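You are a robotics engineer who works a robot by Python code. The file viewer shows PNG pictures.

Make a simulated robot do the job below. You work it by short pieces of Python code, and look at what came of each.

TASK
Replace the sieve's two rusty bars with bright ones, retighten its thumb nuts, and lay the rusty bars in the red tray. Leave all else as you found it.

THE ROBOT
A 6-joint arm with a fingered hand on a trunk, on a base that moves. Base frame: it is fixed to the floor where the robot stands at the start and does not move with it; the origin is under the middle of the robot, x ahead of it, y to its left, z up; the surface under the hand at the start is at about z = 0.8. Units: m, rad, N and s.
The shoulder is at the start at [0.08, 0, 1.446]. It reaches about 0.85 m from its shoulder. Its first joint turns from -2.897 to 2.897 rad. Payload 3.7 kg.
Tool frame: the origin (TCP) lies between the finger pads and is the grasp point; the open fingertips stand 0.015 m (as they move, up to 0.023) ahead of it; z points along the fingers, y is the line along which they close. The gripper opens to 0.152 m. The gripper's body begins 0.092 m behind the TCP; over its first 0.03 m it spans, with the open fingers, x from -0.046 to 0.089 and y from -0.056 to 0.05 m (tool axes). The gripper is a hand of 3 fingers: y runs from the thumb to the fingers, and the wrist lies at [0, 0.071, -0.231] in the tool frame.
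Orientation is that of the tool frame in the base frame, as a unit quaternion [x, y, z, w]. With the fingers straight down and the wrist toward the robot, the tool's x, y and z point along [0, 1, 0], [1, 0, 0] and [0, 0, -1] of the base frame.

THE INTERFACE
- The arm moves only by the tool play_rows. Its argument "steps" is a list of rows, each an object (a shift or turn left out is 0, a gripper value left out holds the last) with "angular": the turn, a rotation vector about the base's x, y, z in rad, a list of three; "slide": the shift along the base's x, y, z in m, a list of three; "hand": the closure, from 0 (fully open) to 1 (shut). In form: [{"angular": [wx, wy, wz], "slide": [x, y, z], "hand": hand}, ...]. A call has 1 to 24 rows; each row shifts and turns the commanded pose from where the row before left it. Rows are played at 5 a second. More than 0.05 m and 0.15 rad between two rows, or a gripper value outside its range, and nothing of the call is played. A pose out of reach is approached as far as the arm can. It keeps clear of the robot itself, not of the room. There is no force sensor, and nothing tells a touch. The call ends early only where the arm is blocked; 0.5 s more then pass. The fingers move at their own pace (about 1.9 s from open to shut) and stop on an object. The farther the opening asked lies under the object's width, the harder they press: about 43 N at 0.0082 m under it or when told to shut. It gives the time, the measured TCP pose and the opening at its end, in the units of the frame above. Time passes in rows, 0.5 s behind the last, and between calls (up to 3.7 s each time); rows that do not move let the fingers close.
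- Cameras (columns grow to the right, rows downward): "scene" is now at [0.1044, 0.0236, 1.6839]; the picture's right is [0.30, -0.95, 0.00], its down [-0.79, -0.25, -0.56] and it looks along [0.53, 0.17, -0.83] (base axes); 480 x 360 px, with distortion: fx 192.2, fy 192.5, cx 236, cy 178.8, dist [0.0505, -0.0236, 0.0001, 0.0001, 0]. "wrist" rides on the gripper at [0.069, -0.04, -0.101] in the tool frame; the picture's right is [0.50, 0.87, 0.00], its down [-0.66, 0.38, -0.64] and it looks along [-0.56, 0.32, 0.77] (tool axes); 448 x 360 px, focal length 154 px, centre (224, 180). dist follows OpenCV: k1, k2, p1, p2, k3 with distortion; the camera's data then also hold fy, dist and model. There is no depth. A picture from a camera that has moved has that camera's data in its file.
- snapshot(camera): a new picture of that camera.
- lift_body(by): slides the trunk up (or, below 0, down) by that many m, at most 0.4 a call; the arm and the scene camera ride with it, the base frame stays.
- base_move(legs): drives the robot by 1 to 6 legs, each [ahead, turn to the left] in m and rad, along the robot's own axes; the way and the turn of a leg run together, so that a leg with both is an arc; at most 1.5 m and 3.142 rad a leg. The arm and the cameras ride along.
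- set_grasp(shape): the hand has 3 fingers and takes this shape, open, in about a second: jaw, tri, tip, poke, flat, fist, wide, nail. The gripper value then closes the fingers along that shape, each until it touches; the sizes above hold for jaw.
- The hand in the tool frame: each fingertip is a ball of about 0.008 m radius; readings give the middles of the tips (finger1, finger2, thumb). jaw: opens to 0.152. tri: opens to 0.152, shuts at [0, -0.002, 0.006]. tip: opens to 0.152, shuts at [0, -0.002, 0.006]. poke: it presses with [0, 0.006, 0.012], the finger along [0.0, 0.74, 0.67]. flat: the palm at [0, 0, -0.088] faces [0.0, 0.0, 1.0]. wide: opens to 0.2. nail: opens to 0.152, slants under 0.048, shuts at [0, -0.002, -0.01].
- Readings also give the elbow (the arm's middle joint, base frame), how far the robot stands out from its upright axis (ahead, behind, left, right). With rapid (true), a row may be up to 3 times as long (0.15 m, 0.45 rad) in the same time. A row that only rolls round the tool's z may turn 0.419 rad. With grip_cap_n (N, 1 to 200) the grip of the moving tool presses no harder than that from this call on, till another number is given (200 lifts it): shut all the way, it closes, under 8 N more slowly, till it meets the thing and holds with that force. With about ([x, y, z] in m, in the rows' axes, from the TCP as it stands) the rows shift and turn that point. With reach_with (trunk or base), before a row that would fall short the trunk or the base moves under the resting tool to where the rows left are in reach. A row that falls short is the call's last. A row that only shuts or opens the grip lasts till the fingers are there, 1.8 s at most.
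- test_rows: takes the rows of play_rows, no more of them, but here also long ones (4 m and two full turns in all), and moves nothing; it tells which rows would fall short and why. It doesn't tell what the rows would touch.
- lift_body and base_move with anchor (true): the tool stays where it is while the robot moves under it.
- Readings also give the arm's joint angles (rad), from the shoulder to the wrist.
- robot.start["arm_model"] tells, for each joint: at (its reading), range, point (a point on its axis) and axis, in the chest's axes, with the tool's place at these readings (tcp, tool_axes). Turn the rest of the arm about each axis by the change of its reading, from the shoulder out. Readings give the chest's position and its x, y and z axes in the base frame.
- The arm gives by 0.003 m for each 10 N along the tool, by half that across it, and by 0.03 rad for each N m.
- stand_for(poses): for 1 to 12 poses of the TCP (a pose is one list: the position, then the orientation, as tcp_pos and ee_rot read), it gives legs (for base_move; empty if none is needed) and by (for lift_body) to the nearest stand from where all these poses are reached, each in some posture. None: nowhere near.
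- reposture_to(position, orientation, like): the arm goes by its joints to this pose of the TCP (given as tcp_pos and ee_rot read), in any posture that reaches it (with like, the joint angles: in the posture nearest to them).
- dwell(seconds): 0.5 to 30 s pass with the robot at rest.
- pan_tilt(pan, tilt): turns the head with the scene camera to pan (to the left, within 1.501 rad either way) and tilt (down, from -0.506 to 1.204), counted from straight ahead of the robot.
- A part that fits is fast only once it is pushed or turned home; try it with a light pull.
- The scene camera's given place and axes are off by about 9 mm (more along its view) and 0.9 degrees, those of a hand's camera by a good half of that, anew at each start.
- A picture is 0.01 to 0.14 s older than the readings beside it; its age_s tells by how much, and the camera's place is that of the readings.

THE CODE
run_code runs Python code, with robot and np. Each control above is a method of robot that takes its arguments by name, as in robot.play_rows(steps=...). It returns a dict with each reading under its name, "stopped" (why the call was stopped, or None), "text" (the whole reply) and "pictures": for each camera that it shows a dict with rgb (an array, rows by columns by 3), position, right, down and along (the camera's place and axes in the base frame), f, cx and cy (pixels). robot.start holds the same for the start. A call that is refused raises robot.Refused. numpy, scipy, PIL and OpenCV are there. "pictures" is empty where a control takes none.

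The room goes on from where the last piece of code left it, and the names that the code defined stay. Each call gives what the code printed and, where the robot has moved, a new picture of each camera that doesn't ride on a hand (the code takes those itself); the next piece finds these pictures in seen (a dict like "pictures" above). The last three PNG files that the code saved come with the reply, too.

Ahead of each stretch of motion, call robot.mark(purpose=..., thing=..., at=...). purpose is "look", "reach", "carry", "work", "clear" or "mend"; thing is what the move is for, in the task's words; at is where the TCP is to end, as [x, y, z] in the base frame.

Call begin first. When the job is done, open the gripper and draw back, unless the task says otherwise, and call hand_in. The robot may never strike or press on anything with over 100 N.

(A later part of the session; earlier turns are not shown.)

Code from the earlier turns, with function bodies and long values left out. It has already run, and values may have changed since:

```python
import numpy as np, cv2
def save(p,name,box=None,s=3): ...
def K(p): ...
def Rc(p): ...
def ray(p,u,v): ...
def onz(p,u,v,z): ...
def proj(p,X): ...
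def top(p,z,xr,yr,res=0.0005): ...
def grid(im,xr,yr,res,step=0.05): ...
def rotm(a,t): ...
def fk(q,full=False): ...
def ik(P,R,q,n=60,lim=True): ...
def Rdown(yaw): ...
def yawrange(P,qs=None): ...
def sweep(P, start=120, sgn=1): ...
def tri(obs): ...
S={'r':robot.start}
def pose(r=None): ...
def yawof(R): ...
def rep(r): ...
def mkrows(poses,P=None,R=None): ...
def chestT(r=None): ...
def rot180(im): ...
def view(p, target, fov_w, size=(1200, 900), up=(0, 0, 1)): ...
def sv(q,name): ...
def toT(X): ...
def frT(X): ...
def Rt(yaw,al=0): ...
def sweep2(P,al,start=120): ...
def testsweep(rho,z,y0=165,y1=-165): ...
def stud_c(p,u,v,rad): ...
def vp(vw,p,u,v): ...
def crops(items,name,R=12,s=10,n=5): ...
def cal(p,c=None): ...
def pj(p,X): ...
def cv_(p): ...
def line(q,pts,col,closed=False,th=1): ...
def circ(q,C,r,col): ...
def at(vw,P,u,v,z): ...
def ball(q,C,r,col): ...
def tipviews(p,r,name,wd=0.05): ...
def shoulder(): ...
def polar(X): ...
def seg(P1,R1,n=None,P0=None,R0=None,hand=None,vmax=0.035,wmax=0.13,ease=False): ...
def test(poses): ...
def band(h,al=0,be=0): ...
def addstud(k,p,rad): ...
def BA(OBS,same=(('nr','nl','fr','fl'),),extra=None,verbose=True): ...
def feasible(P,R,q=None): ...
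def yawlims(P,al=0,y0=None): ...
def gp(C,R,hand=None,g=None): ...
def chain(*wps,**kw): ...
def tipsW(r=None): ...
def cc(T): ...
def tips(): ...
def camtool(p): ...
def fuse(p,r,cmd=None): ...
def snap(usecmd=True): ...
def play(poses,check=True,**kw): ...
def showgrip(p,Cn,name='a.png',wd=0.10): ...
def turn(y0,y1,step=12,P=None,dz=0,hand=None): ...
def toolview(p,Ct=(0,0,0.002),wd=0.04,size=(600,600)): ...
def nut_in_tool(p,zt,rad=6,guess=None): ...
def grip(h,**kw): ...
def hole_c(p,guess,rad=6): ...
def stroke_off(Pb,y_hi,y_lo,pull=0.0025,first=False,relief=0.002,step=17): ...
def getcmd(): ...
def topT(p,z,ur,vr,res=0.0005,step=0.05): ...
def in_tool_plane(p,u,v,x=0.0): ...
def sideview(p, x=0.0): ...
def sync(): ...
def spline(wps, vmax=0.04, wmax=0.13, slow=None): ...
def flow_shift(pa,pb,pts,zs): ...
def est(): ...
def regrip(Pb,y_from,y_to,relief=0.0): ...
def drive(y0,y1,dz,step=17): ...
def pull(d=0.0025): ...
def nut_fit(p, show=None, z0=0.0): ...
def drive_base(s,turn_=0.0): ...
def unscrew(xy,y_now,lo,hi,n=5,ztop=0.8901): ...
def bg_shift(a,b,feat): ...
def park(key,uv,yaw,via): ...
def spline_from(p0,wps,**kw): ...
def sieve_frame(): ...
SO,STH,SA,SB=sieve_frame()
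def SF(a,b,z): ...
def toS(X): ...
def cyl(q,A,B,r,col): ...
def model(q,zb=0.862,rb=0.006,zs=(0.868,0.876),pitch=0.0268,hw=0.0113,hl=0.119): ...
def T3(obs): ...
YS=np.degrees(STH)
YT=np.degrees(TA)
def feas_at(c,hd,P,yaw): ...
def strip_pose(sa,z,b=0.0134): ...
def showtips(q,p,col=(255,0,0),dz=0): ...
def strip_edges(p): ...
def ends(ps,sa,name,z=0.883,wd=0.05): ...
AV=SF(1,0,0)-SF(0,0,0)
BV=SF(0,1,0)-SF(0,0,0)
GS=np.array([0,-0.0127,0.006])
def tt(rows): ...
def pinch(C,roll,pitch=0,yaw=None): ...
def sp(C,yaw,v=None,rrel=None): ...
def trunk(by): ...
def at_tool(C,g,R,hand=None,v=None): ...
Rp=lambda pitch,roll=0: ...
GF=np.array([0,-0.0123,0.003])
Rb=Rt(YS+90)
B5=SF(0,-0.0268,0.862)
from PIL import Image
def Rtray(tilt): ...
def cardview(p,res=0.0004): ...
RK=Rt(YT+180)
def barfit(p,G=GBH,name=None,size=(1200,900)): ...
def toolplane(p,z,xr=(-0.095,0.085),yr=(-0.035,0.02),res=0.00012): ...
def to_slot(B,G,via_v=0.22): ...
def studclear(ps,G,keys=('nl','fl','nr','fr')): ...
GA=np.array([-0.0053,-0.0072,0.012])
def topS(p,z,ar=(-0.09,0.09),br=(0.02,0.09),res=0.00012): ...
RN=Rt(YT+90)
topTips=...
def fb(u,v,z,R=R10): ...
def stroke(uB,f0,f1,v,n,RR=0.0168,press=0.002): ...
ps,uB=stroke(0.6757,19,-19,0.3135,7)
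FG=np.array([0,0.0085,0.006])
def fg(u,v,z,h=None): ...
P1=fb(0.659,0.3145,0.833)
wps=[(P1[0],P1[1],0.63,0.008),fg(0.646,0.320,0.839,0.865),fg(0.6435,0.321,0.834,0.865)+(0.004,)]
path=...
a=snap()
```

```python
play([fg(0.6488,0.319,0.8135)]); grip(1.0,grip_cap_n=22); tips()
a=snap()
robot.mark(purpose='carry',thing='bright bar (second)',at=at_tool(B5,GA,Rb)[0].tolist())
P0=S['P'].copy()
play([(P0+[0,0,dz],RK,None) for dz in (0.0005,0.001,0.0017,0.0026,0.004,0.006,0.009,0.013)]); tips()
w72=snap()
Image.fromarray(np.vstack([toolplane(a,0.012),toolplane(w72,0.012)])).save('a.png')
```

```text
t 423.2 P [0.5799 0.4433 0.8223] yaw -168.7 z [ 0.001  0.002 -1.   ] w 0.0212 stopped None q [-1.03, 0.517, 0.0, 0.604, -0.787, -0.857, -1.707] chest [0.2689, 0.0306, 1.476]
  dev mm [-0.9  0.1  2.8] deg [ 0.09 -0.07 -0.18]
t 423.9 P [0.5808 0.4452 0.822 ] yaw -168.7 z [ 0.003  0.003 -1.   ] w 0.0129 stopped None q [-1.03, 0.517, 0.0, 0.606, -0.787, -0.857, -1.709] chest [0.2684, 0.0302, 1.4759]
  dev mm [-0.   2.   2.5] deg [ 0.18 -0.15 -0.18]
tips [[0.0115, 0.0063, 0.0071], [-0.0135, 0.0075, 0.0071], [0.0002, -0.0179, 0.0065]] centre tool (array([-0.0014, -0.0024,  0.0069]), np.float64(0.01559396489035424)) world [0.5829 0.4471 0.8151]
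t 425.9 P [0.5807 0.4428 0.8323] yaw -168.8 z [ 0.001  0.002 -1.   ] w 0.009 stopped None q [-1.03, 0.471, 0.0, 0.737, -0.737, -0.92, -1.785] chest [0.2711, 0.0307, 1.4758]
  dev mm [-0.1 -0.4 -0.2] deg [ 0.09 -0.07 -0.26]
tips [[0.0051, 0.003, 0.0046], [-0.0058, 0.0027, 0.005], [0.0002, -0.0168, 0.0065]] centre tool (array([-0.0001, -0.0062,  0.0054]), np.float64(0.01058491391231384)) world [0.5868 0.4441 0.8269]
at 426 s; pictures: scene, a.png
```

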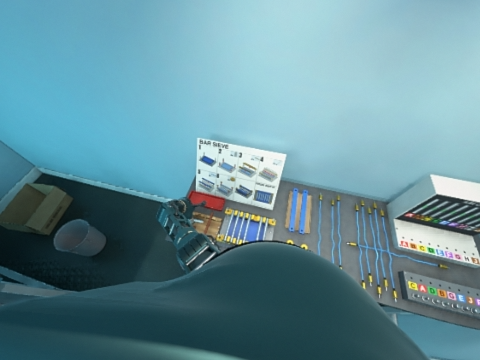

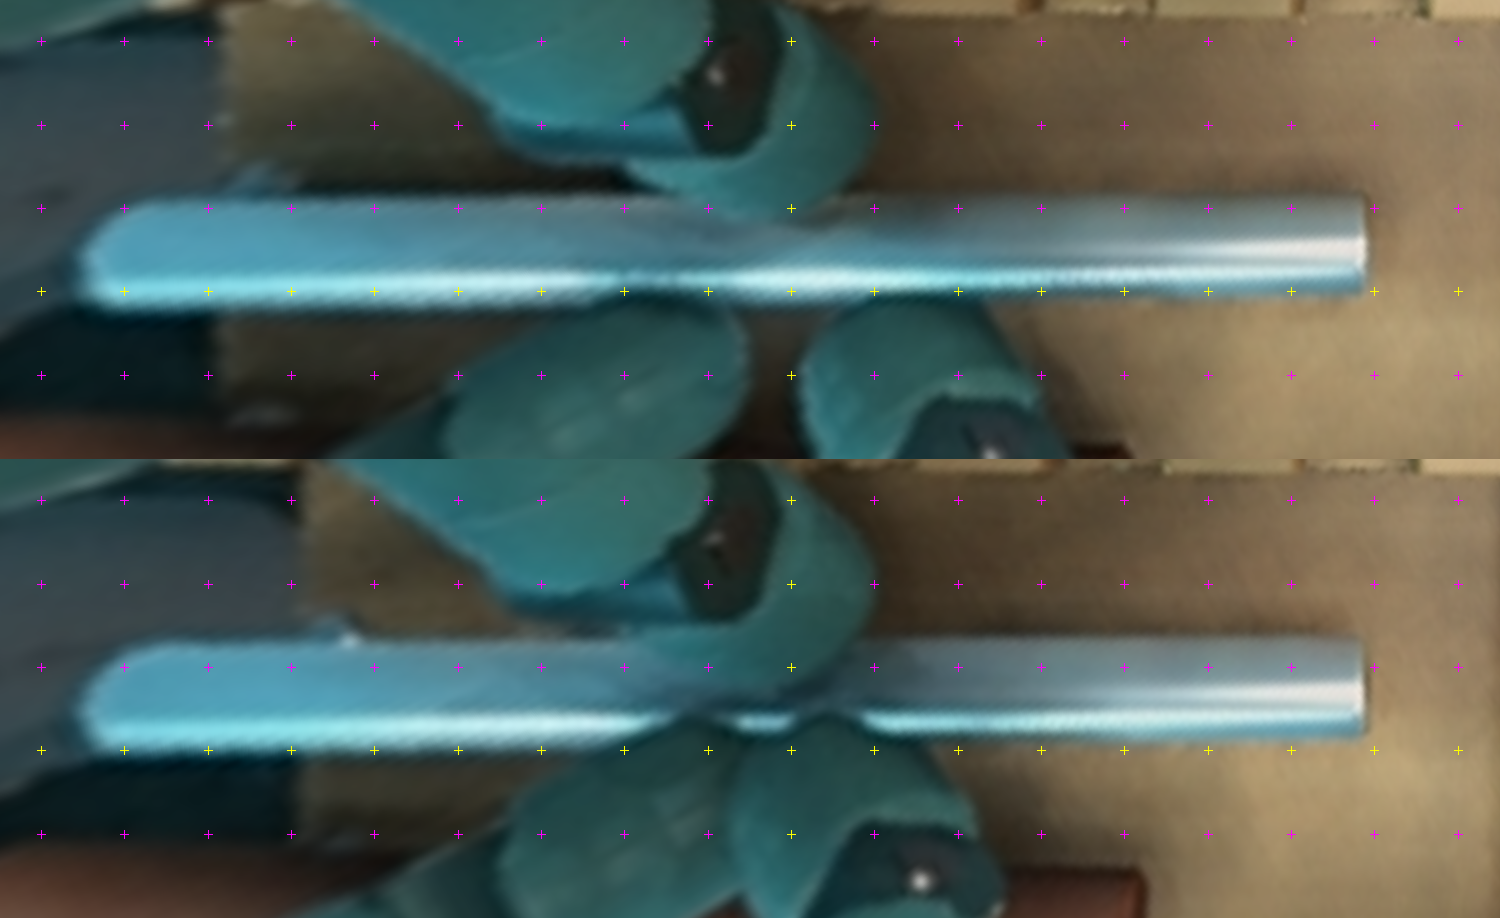

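```python
GBb=np.array([-0.0046,-0.0071,0.012]); Rb3=Rt(YS+89.6); Bc=B5-0.0003*AV-0.0004*BV
wps=[at_tool(frT([0.661,0.305,0.862]),GBb,Rt(YT+177),None,0.018),
     at_tool(frT([0.659,0.235,0.912]),GBb,Rt(162),None,0.028),
     at_tool(frT([0.663,0.125,0.914]),GBb,Rt(124),None,0.032),
     at_tool(frT([0.665,0.035,0.900]),GBb,Rt(106),None,0.028),
     at_tool(Bc+[0,0,0.024],GBb,Rb3,None,0.015),
     at_tool(Bc+[0,0,0.014],GBb,Rb3,None,0.01)]
ps=spline(wps); studclear(ps,GBb); t=test(ps+[at_tool(Bc,GBb,Rb3)])
if t.startswith('every'):
    play(ps); tips(); w73=snap()
    Image.fromarray(np.vstack([topS(w73,0.866,br=(-0.06,0.01)),topS(w73,0.876,br=(-0.06,0.01))])).save('a.png')
```

```text
[0.664 0.316 0.837] -170 0.116
[0.662 0.308 0.853] -171 0.108
[0.66  0.298 0.868] -174 0.096
[0.659 0.281 0.885] 179 0.078
[0.658 0.261 0.901] 171 0.059
[0.658 0.239 0.911] 164 0.044
[0.658 0.22  0.912] 157 0.031
[0.658 0.2   0.913] 150 0.024
[0.659 0.18  0.914] 143 0.025
[0.66  0.16  0.914] 136 0.031
[0.66  0.138 0.914] 128 0.038
[0.661 0.115 0.914] 122 0.023
[0.661 0.085 0.911] 117 0.043
[0.662 0.056 0.905] 111 0.076
[0.663 0.034 0.9  ] 106 0.1
[0.663 0.017 0.893] 103 0.086
[0.664 0.009 0.886] 100 0.08
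[0.664 0.009 0.876] 100 0.08
every row is in reach
fingertips at the last pose, as now bent (base frame): [[0.639, 0.15, 0.869], [0.65, 0.151, 0.869], [0.648, 0.131, 0.868]]
t 430.2 P [0.6439 0.149  0.8875] yaw 100.0 z [-0.002 -0.002 -1.   ] w 0.009 stopped None q [-0.41, 0.103, 0.0, 1.518, -0.67, -1.855, -1.306] chest [0.271, 0.0304, 1.4758]
  dev mm [-1.5  1.6 -0.5] deg [-0.12  0.1  -0.31]
tips [[0.0051, 0.003, 0.0046], [-0.0058, 0.0027, 0.005], [0.0002, -0.0168, 0.0065]] centre tool (array([-0.0001, -0.0062,  0.0054]), np.float64(0.01058491391231384)) world [0.6451 0.1429 0.8821]
at 430 s; pictures: scene, a.png
```

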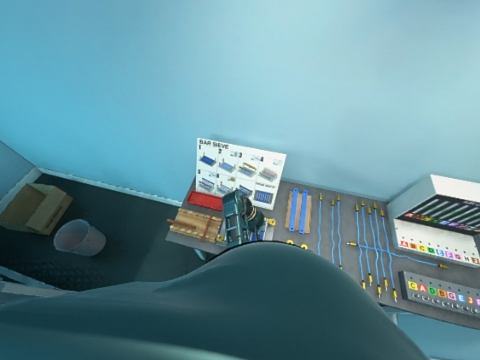

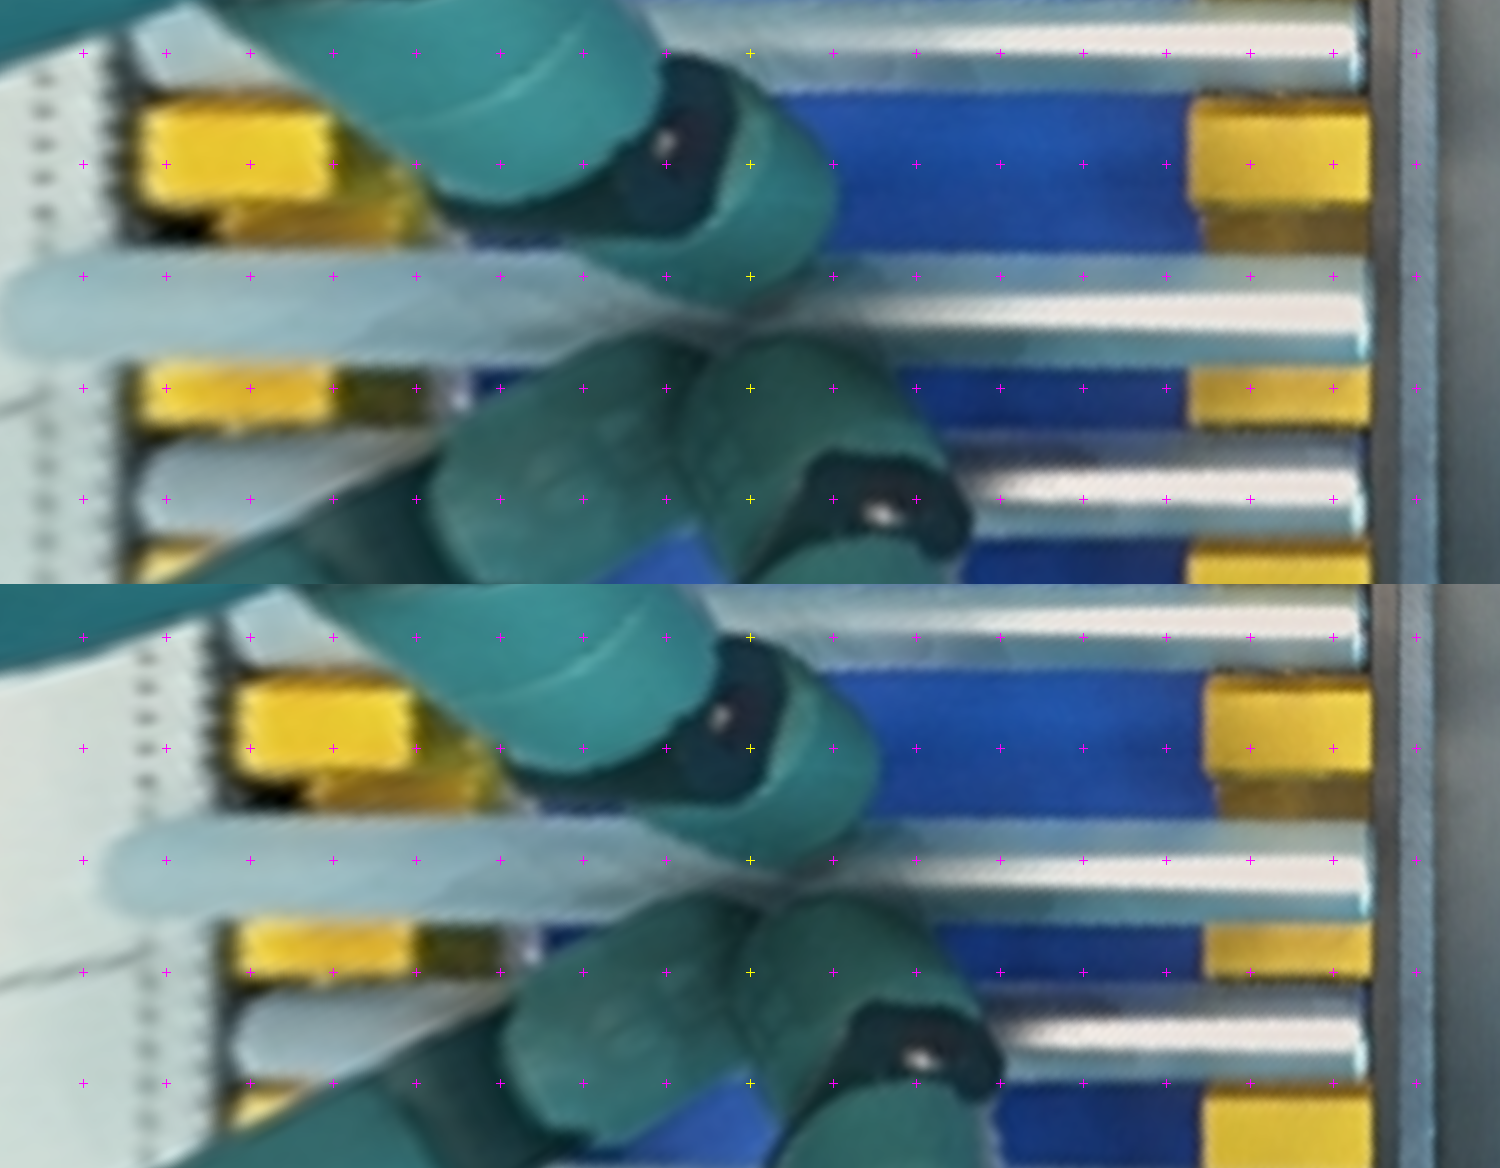

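```python
Rb3=Rt(YS+89.8); Bc=Bc+0.0006*AV-0.0016*BV
play([at_tool(Bc+[0,0,dz],GBb,Rb3) for dz in (0.012,0.009,0.0065,0.0045,0.0025)]); tips()
w74=snap()
Image.fromarray(topS(w74,0.866,br=(-0.06,0.01))).save('a.png')
```

```text
t 431.7 P [0.6454 0.1464 0.8761] yaw 100.6 z [-0.002  0.002 -1.   ] w 0.009 stopped None q [-0.401, 0.105, 0.0, 1.473, -0.665, -1.81, -1.292] chest [0.2712, 0.0305, 1.4758]
  dev mm [-0.9  0.5 -0.4] deg [0.1  0.12 0.06]
tips [[0.0051, 0.003, 0.0046], [-0.0058, 0.0027, 0.005], [0.0002, -0.0168, 0.0065]] centre tool (array([-0.0001, -0.0062,  0.0054]), np.float64(0.01058491391231384)) world [0.6466 0.1403 0.8707]
at 432 s; pictures: scene, a.png
```

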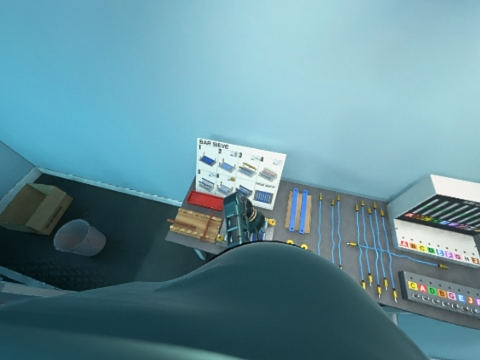

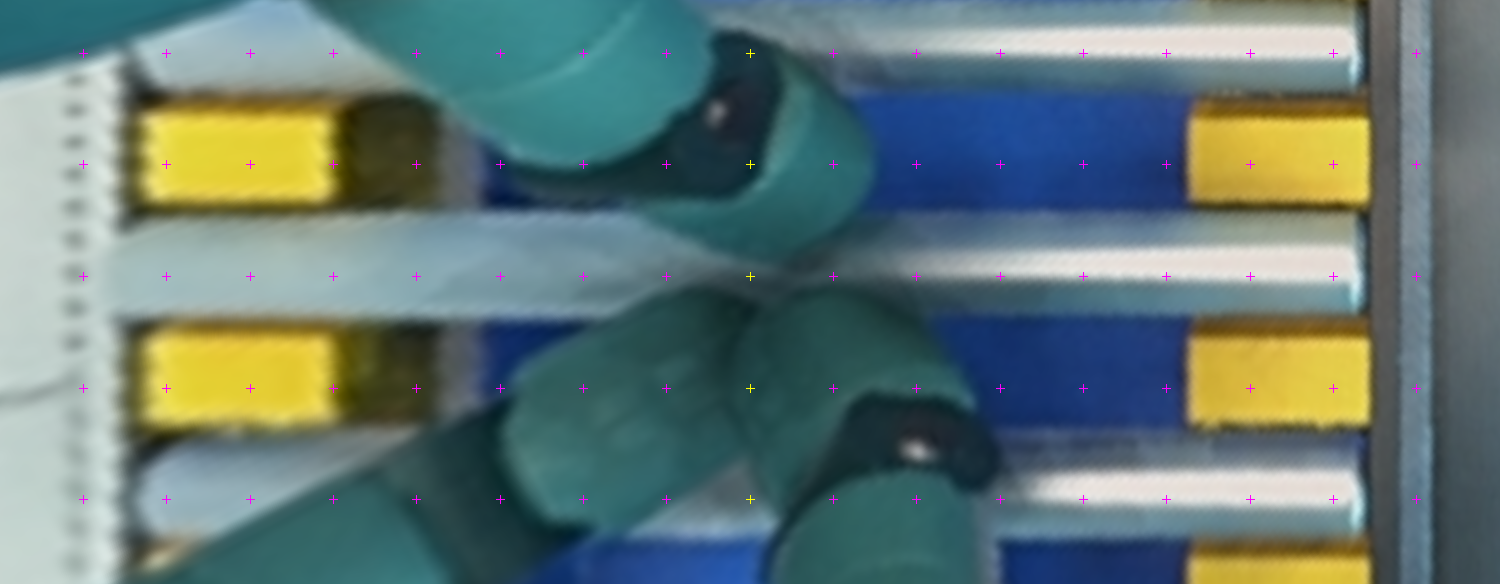

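```python
Bc=Bc+0.0003*BV
play([at_tool(Bc+[0,0,dz],GBb,Rb3) for dz in (0.001,-0.0007)])
robot.mark(purpose='clear',thing='bright bar (second)',at=(S['P']+[0,0,0.03]).tolist())
grip(0.85); tips()
w75=snap()
Image.fromarray(topS(w75,0.866,br=(-0.10,0.03))).save('a.png')
print('GS',GS,'GF',GF); 
for nm in ('RREL','RREL2','PADA','PADB'): print(nm,globals()[nm])
```

```text
t 432.4 P [0.6458 0.1469 0.8731] yaw 100.6 z [-0.002 -0.    -1.   ] w 0.009 stopped None q [-0.405, 0.106, 0.0, 1.459, -0.663, -1.803, -1.281] chest [0.2712, 0.0306, 1.4758]
  dev mm [-0.4  0.7 -0.2] deg [-0.01  0.11  0.06]
t 433.7 P [0.6448 0.1464 0.8737] yaw 100.6 z [ 0.  0. -1.] w 0.0231 stopped None q [-0.403, 0.105, 0.0, 1.463, -0.665, -1.805, -1.283] chest [0.271, 0.0303, 1.4766]
  dev mm [-1.4  0.2  0.4] deg [0.   0.   0.06]
tips [[0.0157, 0.0095, 0.0057], [-0.0169, 0.0092, 0.0048], [-0.0009, -0.0197, 0.0054]] centre tool (array([-0.0005, -0.0006,  0.0053]), np.float64(0.019099884762955488)) world [0.6454 0.1459 0.8684]
GS [ 0.     -0.0127  0.006 ] GF [ 0.     -0.0123  0.003 ]
RREL [[ 0.9972  0.     -0.075 ]
 [-0.      1.      0.    ]
 [ 0.075  -0.      0.9972]]
RREL2 [[ 1.     -0.     -0.    ]
 [-0.      0.9962 -0.0872]
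 [ 0.      0.0872  0.9962]]
PADA [0.8646 0.0008 0.8175]
PADB [ 0.8605 -0.047   0.8125]
at 434 s; pictures: scene, a.png
```

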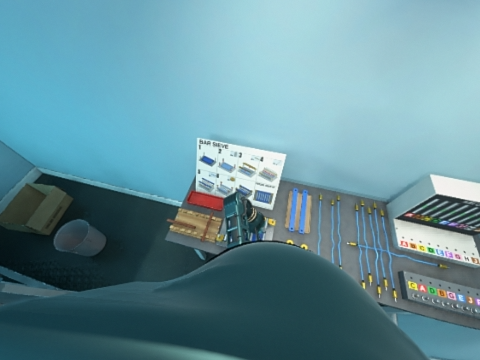

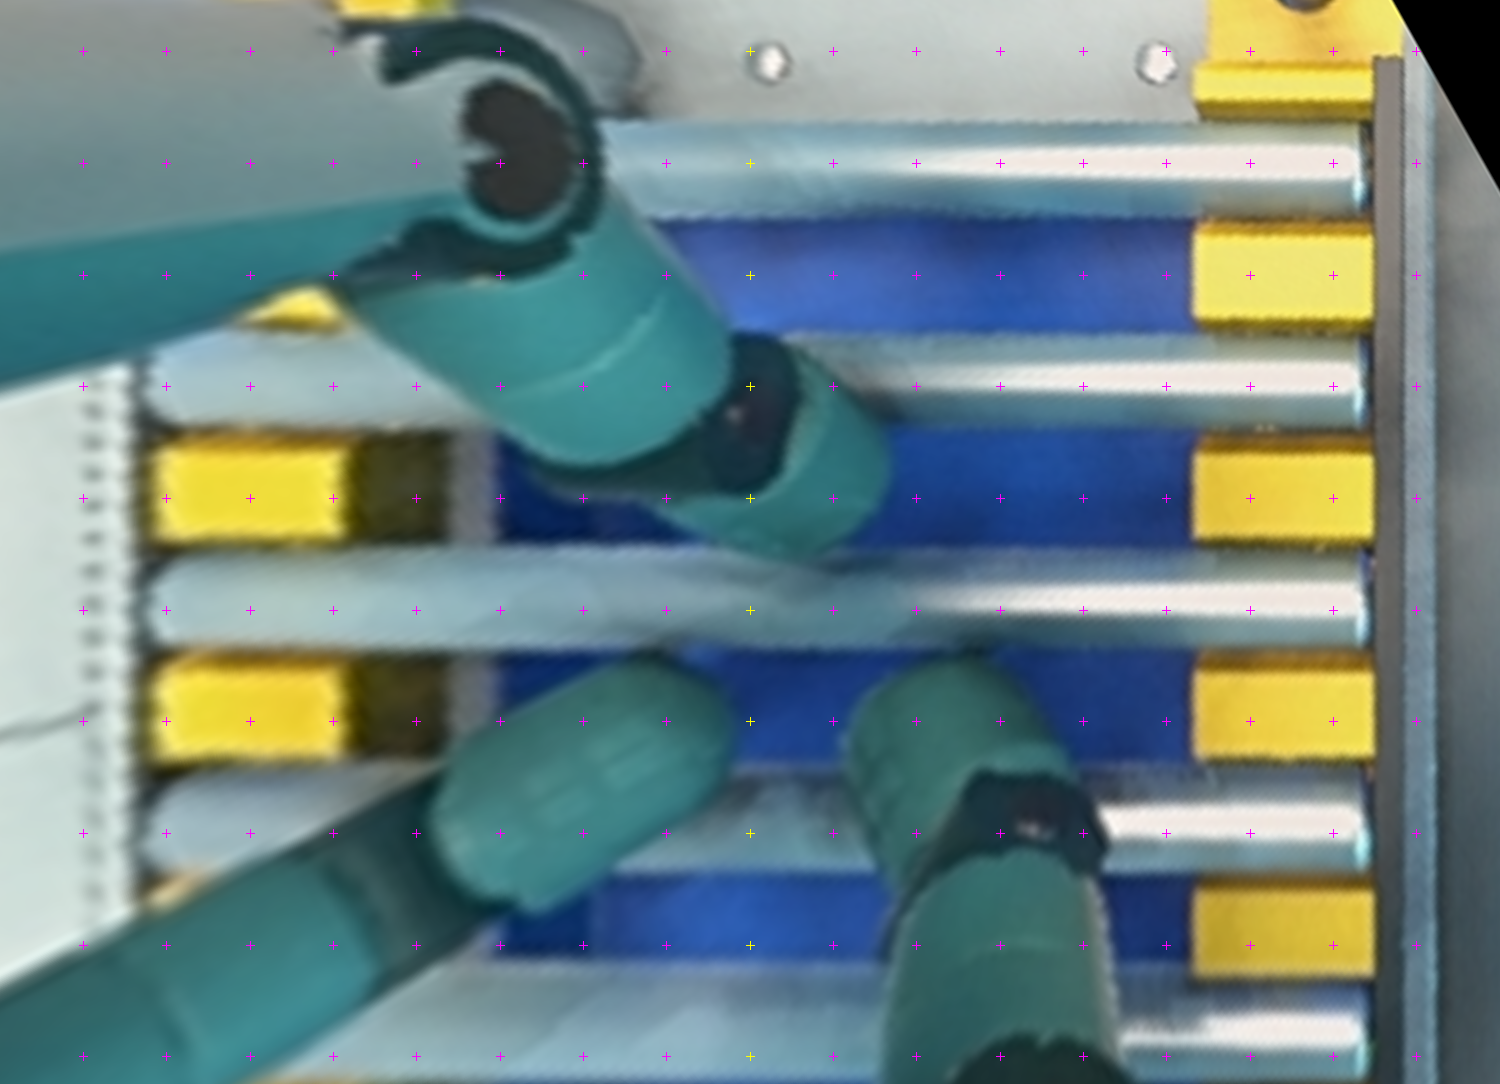

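```python
GO2=np.array([0,-0.0105,0.006]); CSA=frT([0.8465-0.005,-0.1674,0.8155])
robot.mark(purpose='reach',thing='far clamp strip',at=at_tool(CSA,GO2,RN)[0].tolist())
wps=[(S['P']+[0,0,0.018],S['R'],None,0.012),
     (frT([0.70,-0.02,0.925]),Rt(108),0.68,0.035),
     (frT([0.79,-0.135,0.955]),Rt(104),0.68,0.045),
     at_tool(CSA+[0,0,0.135],GO2,RN,0.68,0.03)]
ps=spline(wps); t=test(ps)
if t.startswith('every'):
    play(ps); tips()
    w76=snap(); Image.fromarray(topTips(w76,0.817,ur=(0.71,0.98),vr=(-0.26,-0.10),res=0.00025)).save('a.png')
```

```text
every row is in reach
fingertips at the last pose, as now bent (base frame): [[0.838, 0.019, 0.95], [0.869, 0.025, 0.951], [0.859, -0.006, 0.95]]
t 436.2 P [0.8536 0.0123 0.9564] yaw 101.1 z [-0.004 -0.004 -1.   ] w 0.0489 stopped None q [0.066, 0.635, 0.0, 0.934, -0.698, -1.499, -1.66] chest [0.2702, 0.0306, 1.4771]
  dev mm [-2.3 -1.1 -0.1] deg [-0.25  0.21 -0.32]
tips [[0.0292, 0.0174, 0.0056], [-0.0296, 0.0158, 0.0057], [-0.0003, -0.0331, 0.0065]] centre tool (array([0.0002, 0.0005, 0.0059]), np.float64(0.03355556454761551)) world [0.8533 0.0127 0.9505]
at 436 s; pictures: scene, a.png
```

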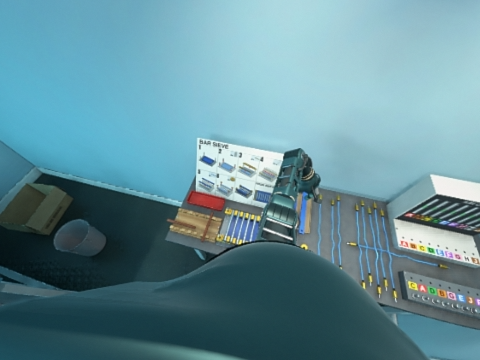

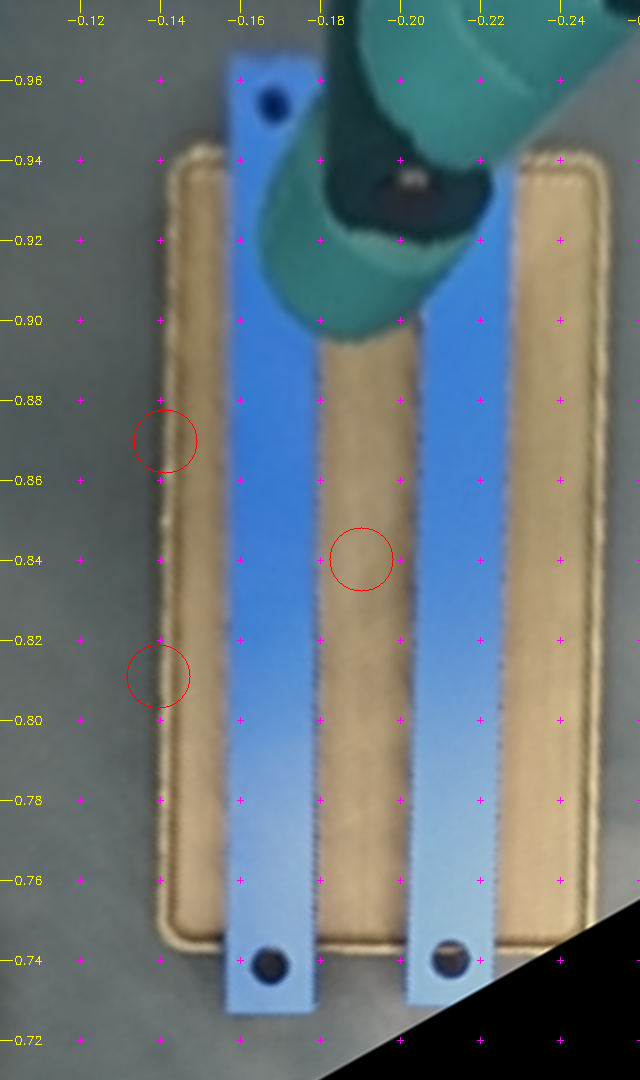

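```python
trunk(-0.115)
RN2=Rt(YT+89.9)
GO2=np.array([0,-0.0068,0.006]); CSA=frT([0.841,-0.1682,0.8145])
play([at_tool(CSA+[0,0,dz],GO2,RN2,0.755) for dz in (0.0185,0.016)]); tips()
w77=snap(); Image.fromarray(topTips(w77,0.817,ur=(0.76,0.92),vr=(-0.24,-0.11),res=0.00016)).save('a.png')
```

```text
t 438.1 P [0.8531 0.0126 0.8434] yaw 101.1 z [-0.004 -0.002 -1.   ] w 0.0489 stopped None q [0.065, 0.634, 0.0, 0.944, -0.698, -1.506, -1.663] chest [0.2707, 0.03, 1.3608]
trunk: cmd diff [-2.5 -1.2  0.4]
t 438.9 P [0.8561 0.0087 0.8369] yaw 101.1 z [-0.004 -0.002 -1.   ] w 0.0363 stopped None q [0.075, 0.646, 0.0, 0.899, -0.7, -1.475, -1.649] chest [0.271, 0.0301, 1.3608]
  dev mm [-0.2 -0.2  0.4] deg [-0.14  0.22 -0.22]
tips [[0.0185, 0.0109, 0.0046], [-0.0179, 0.0092, 0.0039], [0.0002, -0.0213, 0.0036]] centre tool (array([ 0.0008, -0.0003,  0.004 ]), np.float64(0.02097590752049444)) world [0.8554 0.0082 0.8329]
at 439 s; pictures: scene, a.png
```

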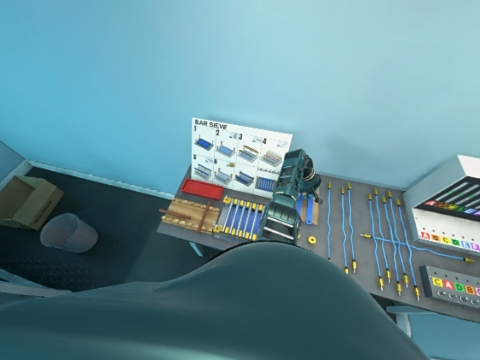

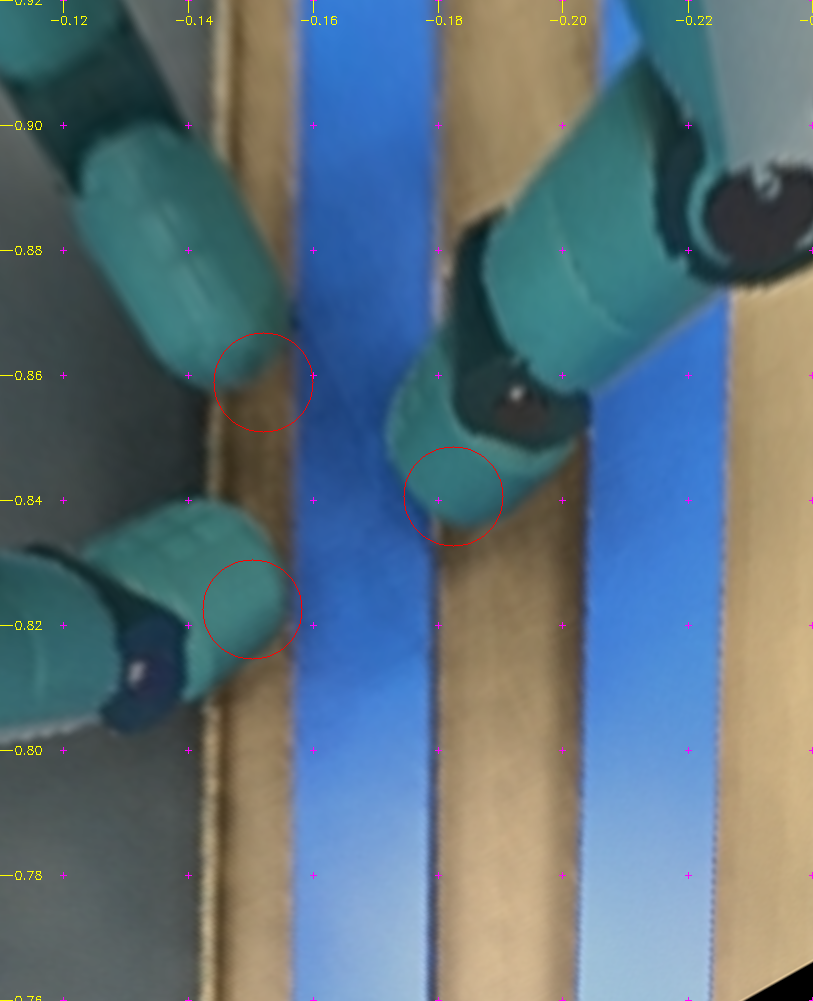

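```python
r=robot.snapshot(camera='wrist'); print({k:v for k,v in r.items() if k in('time','fingertips','gripper_width','tcp_pos')}); print(r['text'][:600])
w77=snap(); Image.fromarray(topTips(w77,0.817,ur=(0.76,0.92),vr=(-0.24,-0.11),res=0.00016)).save('a.png')
```

```text
{}
taken
at 439 s; pictures: a.png
```

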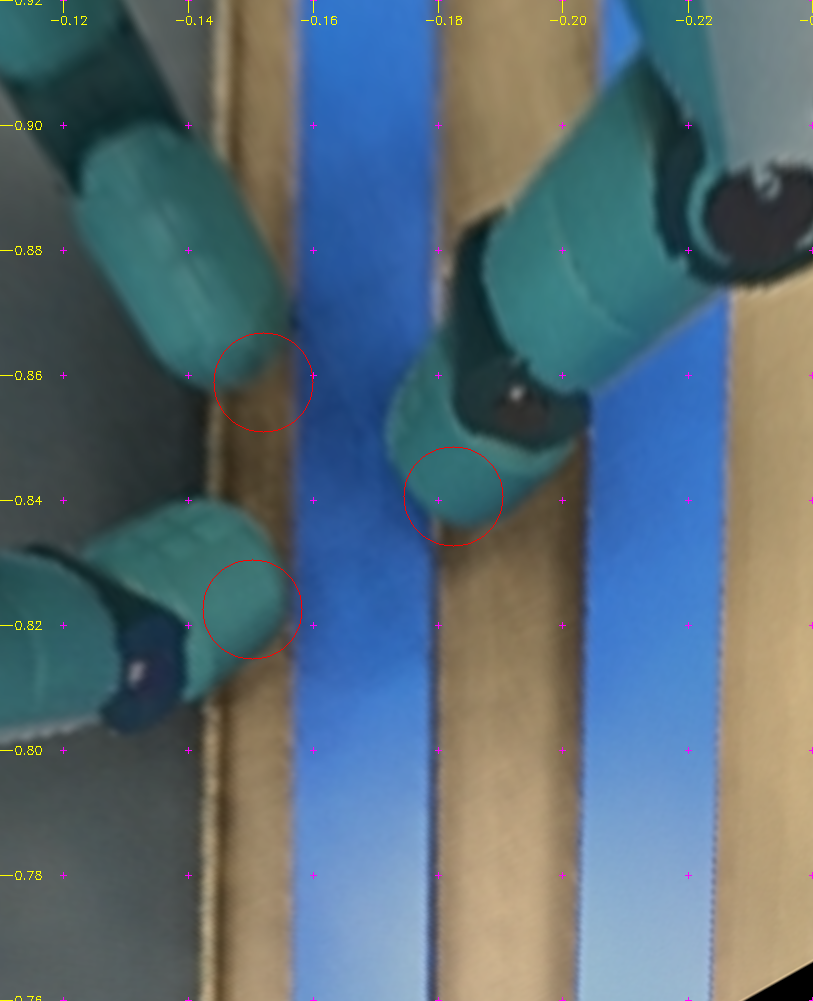

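```python
play([at_tool(CSA+[0,0,0.0145],GO2,RN2,0.73),at_tool(CSA+[0,0,0.013],GO2,RN2,0.73)]); tips()
w77=snap(); Image.fromarray(topTips(w77,0.817,ur=(0.76,0.92),vr=(-0.24,-0.11),res=0.00016)).save('a.png')
```

```text
t 439.7 P [0.8571 0.0096 0.8334] yaw 101.1 z [-0.004 -0.002 -1.   ] w 0.0414 stopped None q [0.072, 0.653, 0.0, 0.876, -0.7, -1.463, -1.637] chest [0.2711, 0.03, 1.3608]
  dev mm [ 0.8  0.7 -0.1] deg [-0.14  0.22 -0.22]
tips [[0.0258, 0.0143, 0.0055], [-0.0253, 0.0146, 0.0062], [-0.0003, -0.029, 0.0062]] centre tool (array([0.0002, 0.0002, 0.006 ]), np.float64(0.02923866835795985)) world [0.8569 0.0098 0.8274]
at 440 s; pictures: scene, a.png
```

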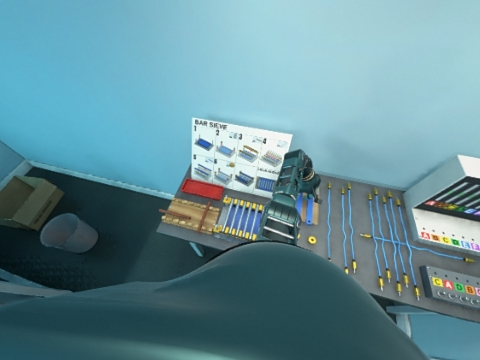

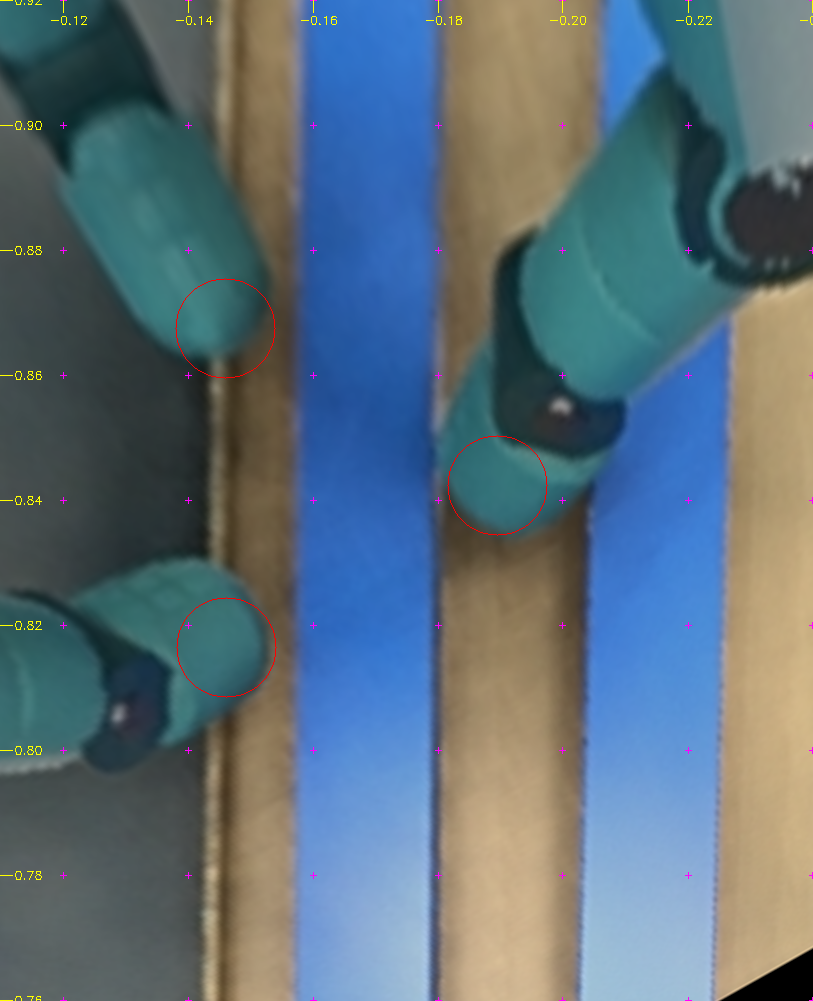

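```python
CSA=frT([0.8405,-0.1698,0.8135])
play([at_tool(CSA+[0,0,dz],GO2,RN2) for dz in (0.009,0.005,0.002,0.0)]); tips(); print([toT(x).round(4) for x in tipsW()])
grip(1.0,grip_cap_n=22); tips(); print([toT(x).round(4) for x in tipsW()])
a=snap(); Image.fromarray(topTips(a,0.817,ur=(0.76,0.92),vr=(-0.24,-0.11),res=0.00016)).save('a.png'); save(a,'b.png')
```

```text
t 440.9 P [0.8554 0.0079 0.8199] yaw 101.1 z [-0.004 -0.002 -1.   ] w 0.0417 stopped None q [0.077, 0.663, 0.0, 0.801, -0.705, -1.412, -1.597] chest [0.271, 0.0299, 1.3608]
  dev mm [-0.7  0.7  0.4] deg [-0.14  0.22 -0.22]
tips [[0.0258, 0.0143, 0.0055], [-0.0253, 0.0146, 0.0062], [-0.0003, -0.029, 0.0062]] centre tool (array([0.0002, 0.0002, 0.006 ]), np.float64(0.02923866835795985)) world [0.8552 0.0081 0.8139]
[array([ 0.8142, -0.1478,  0.8145]), array([ 0.8653, -0.1478,  0.8136]), array([ 0.84  , -0.1912,  0.8137])]
t 442.1 P [0.8554 0.0081 0.82  ] yaw 101.1 z [-0.004 -0.004 -1.   ] w 0.0282 stopped None q [0.077, 0.665, 0.0, 0.799, -0.705, -1.412, -1.597] chest [0.271, 0.0299, 1.3608]
  dev mm [-0.7  0.9  0.5] deg [-0.25  0.21 -0.22]
tips [[0.0151, 0.0089, 0.0051], [-0.015, 0.0092, 0.0037], [-0.0007, -0.024, 0.0074]] centre tool (array([-0.0001, -0.0041,  0.0054]), np.float64(0.019956073233244064)) world [0.8562 0.0041 0.8146]
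[array([ 0.8249, -0.153 ,  0.8149]), array([ 0.855 , -0.1529,  0.8162]), array([ 0.8405, -0.186 ,  0.8127])]
at 442 s; pictures: scene, a.png, b.png
```

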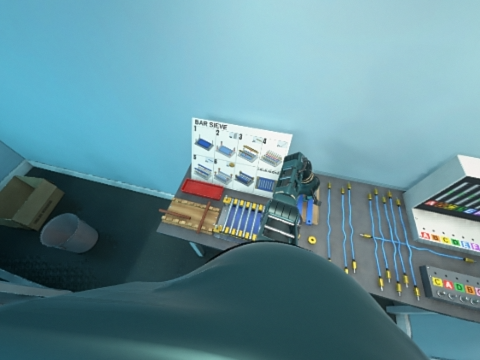

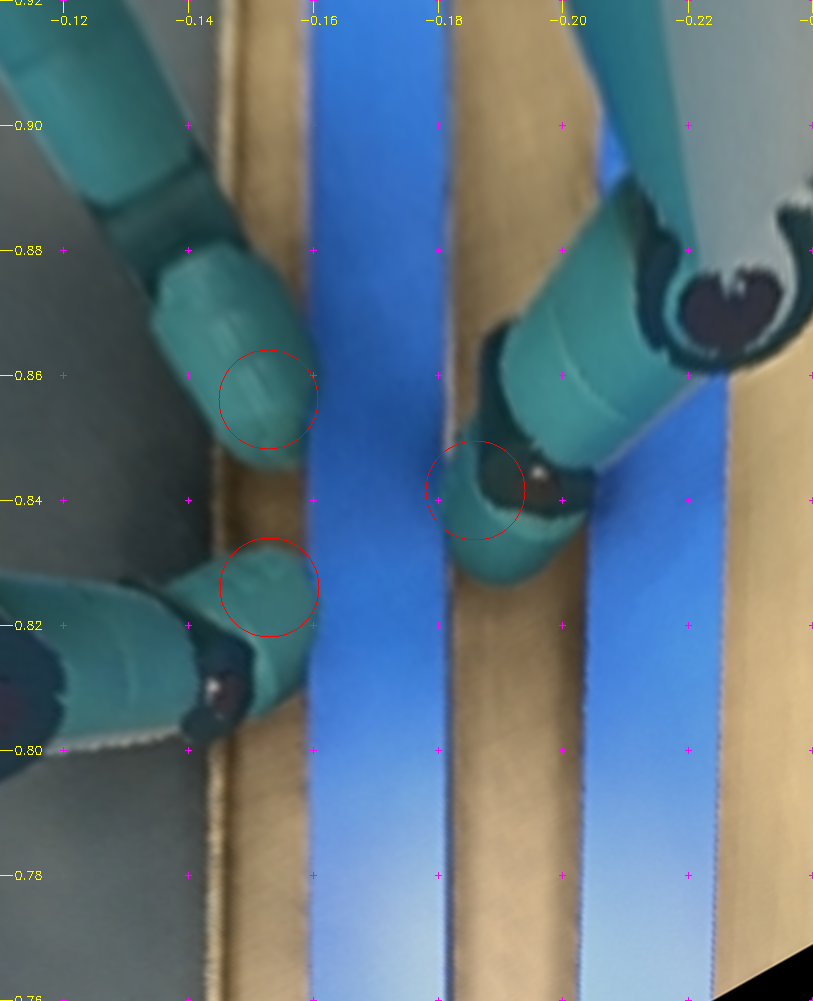

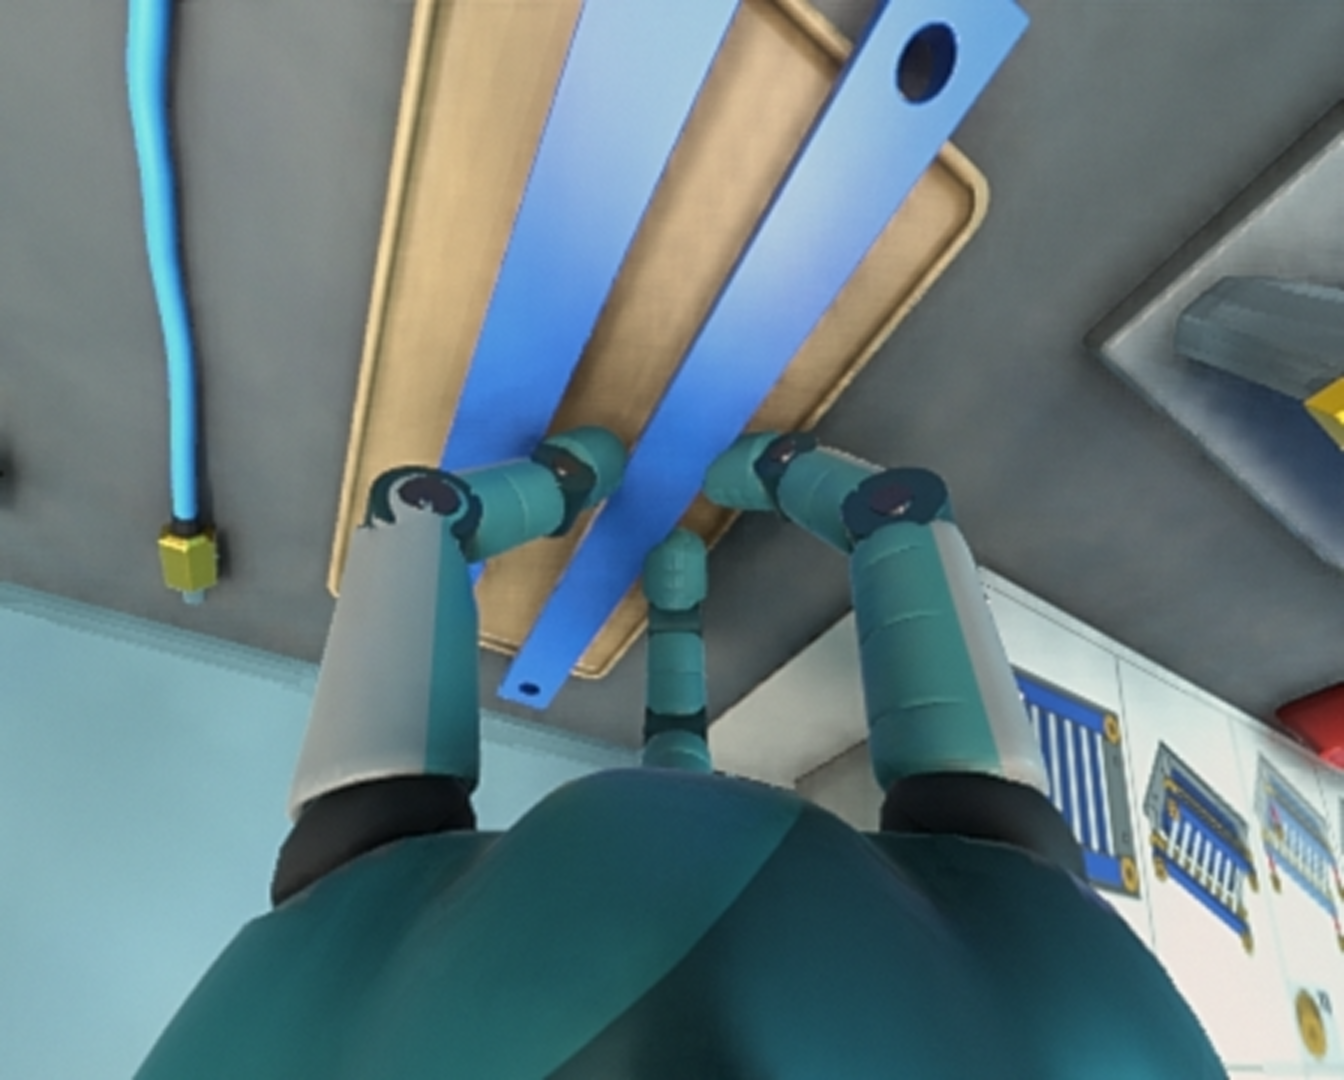

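```python
robot.mark(purpose='carry',thing='far clamp strip',at=(SF(SA,0,0.885)).tolist())
P0=S['P'].copy()
play([(P0+[0,0,dz],RN2,None) for dz in (0.0006,0.0015,0.003,0.005,0.008,0.012)]); tips()
w78=snap()
def stripplane(p,z): 
    P,R=p['tool']; c=cal(p); xr=(-0.135,0.125); yr=(-0.035,0.015); res=0.00016
    xs=np.arange(xr[0],xr[1],res); ys=np.arange(yr[0],yr[1],res); X,Y=np.meshgrid(xs,ys)
    W=P+np.stack([X.ravel(),Y.ravel(),np.full(X.size,z)],1)@R.T
    uv=pj(c,W).astype(np.float32)
    im=cv2.remap(np.ascontiguousarray(p['rgb']),uv[:,0].reshape(X.shape),uv[:,1].reshape(X.shape),cv2.INTER_CUBIC)
    for x in np.arange(-0.13,0.125,0.01):
        for y in np.arange(-0.03,0.015,0.01):
            cv2.drawMarker(im,(int((x-xr[0])/res),int((y-yr[0])/res)),(255,0,255) if abs(x)>1e-6 and abs(y)>1e-6 else (255,255,0),cv2.MARKER_CROSS,7,1)
    return im
Image.fromarray(np.vstack([stripplane(a,0.003),stripplane(w78,0.003)])).save('a.png'); save(w78,'b.png')
```

```text
t 443.7 P [0.8565 0.0076 0.8318] yaw 101.1 z [-0.004 -0.002 -1.   ] w 0.0282 stopped None q [0.077, 0.651, 0.0, 0.869, -0.7, -1.454, -1.634] chest [0.2711, 0.03, 1.3608]
  dev mm [0.4 0.4 0.3] deg [-0.14  0.22 -0.22]
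tips [[0.0067, 0.0039, 0.0004], [-0.0072, 0.0043, -0.0004], [-0.0004, -0.0265, 0.0063]] centre tool (array([-0.0007, -0.0104,  0.0021]), np.float64(0.016093812481121208)) world [ 0.8592 -0.0025  0.8297]
at 444 s; pictures: scene, a.png, b.png
```

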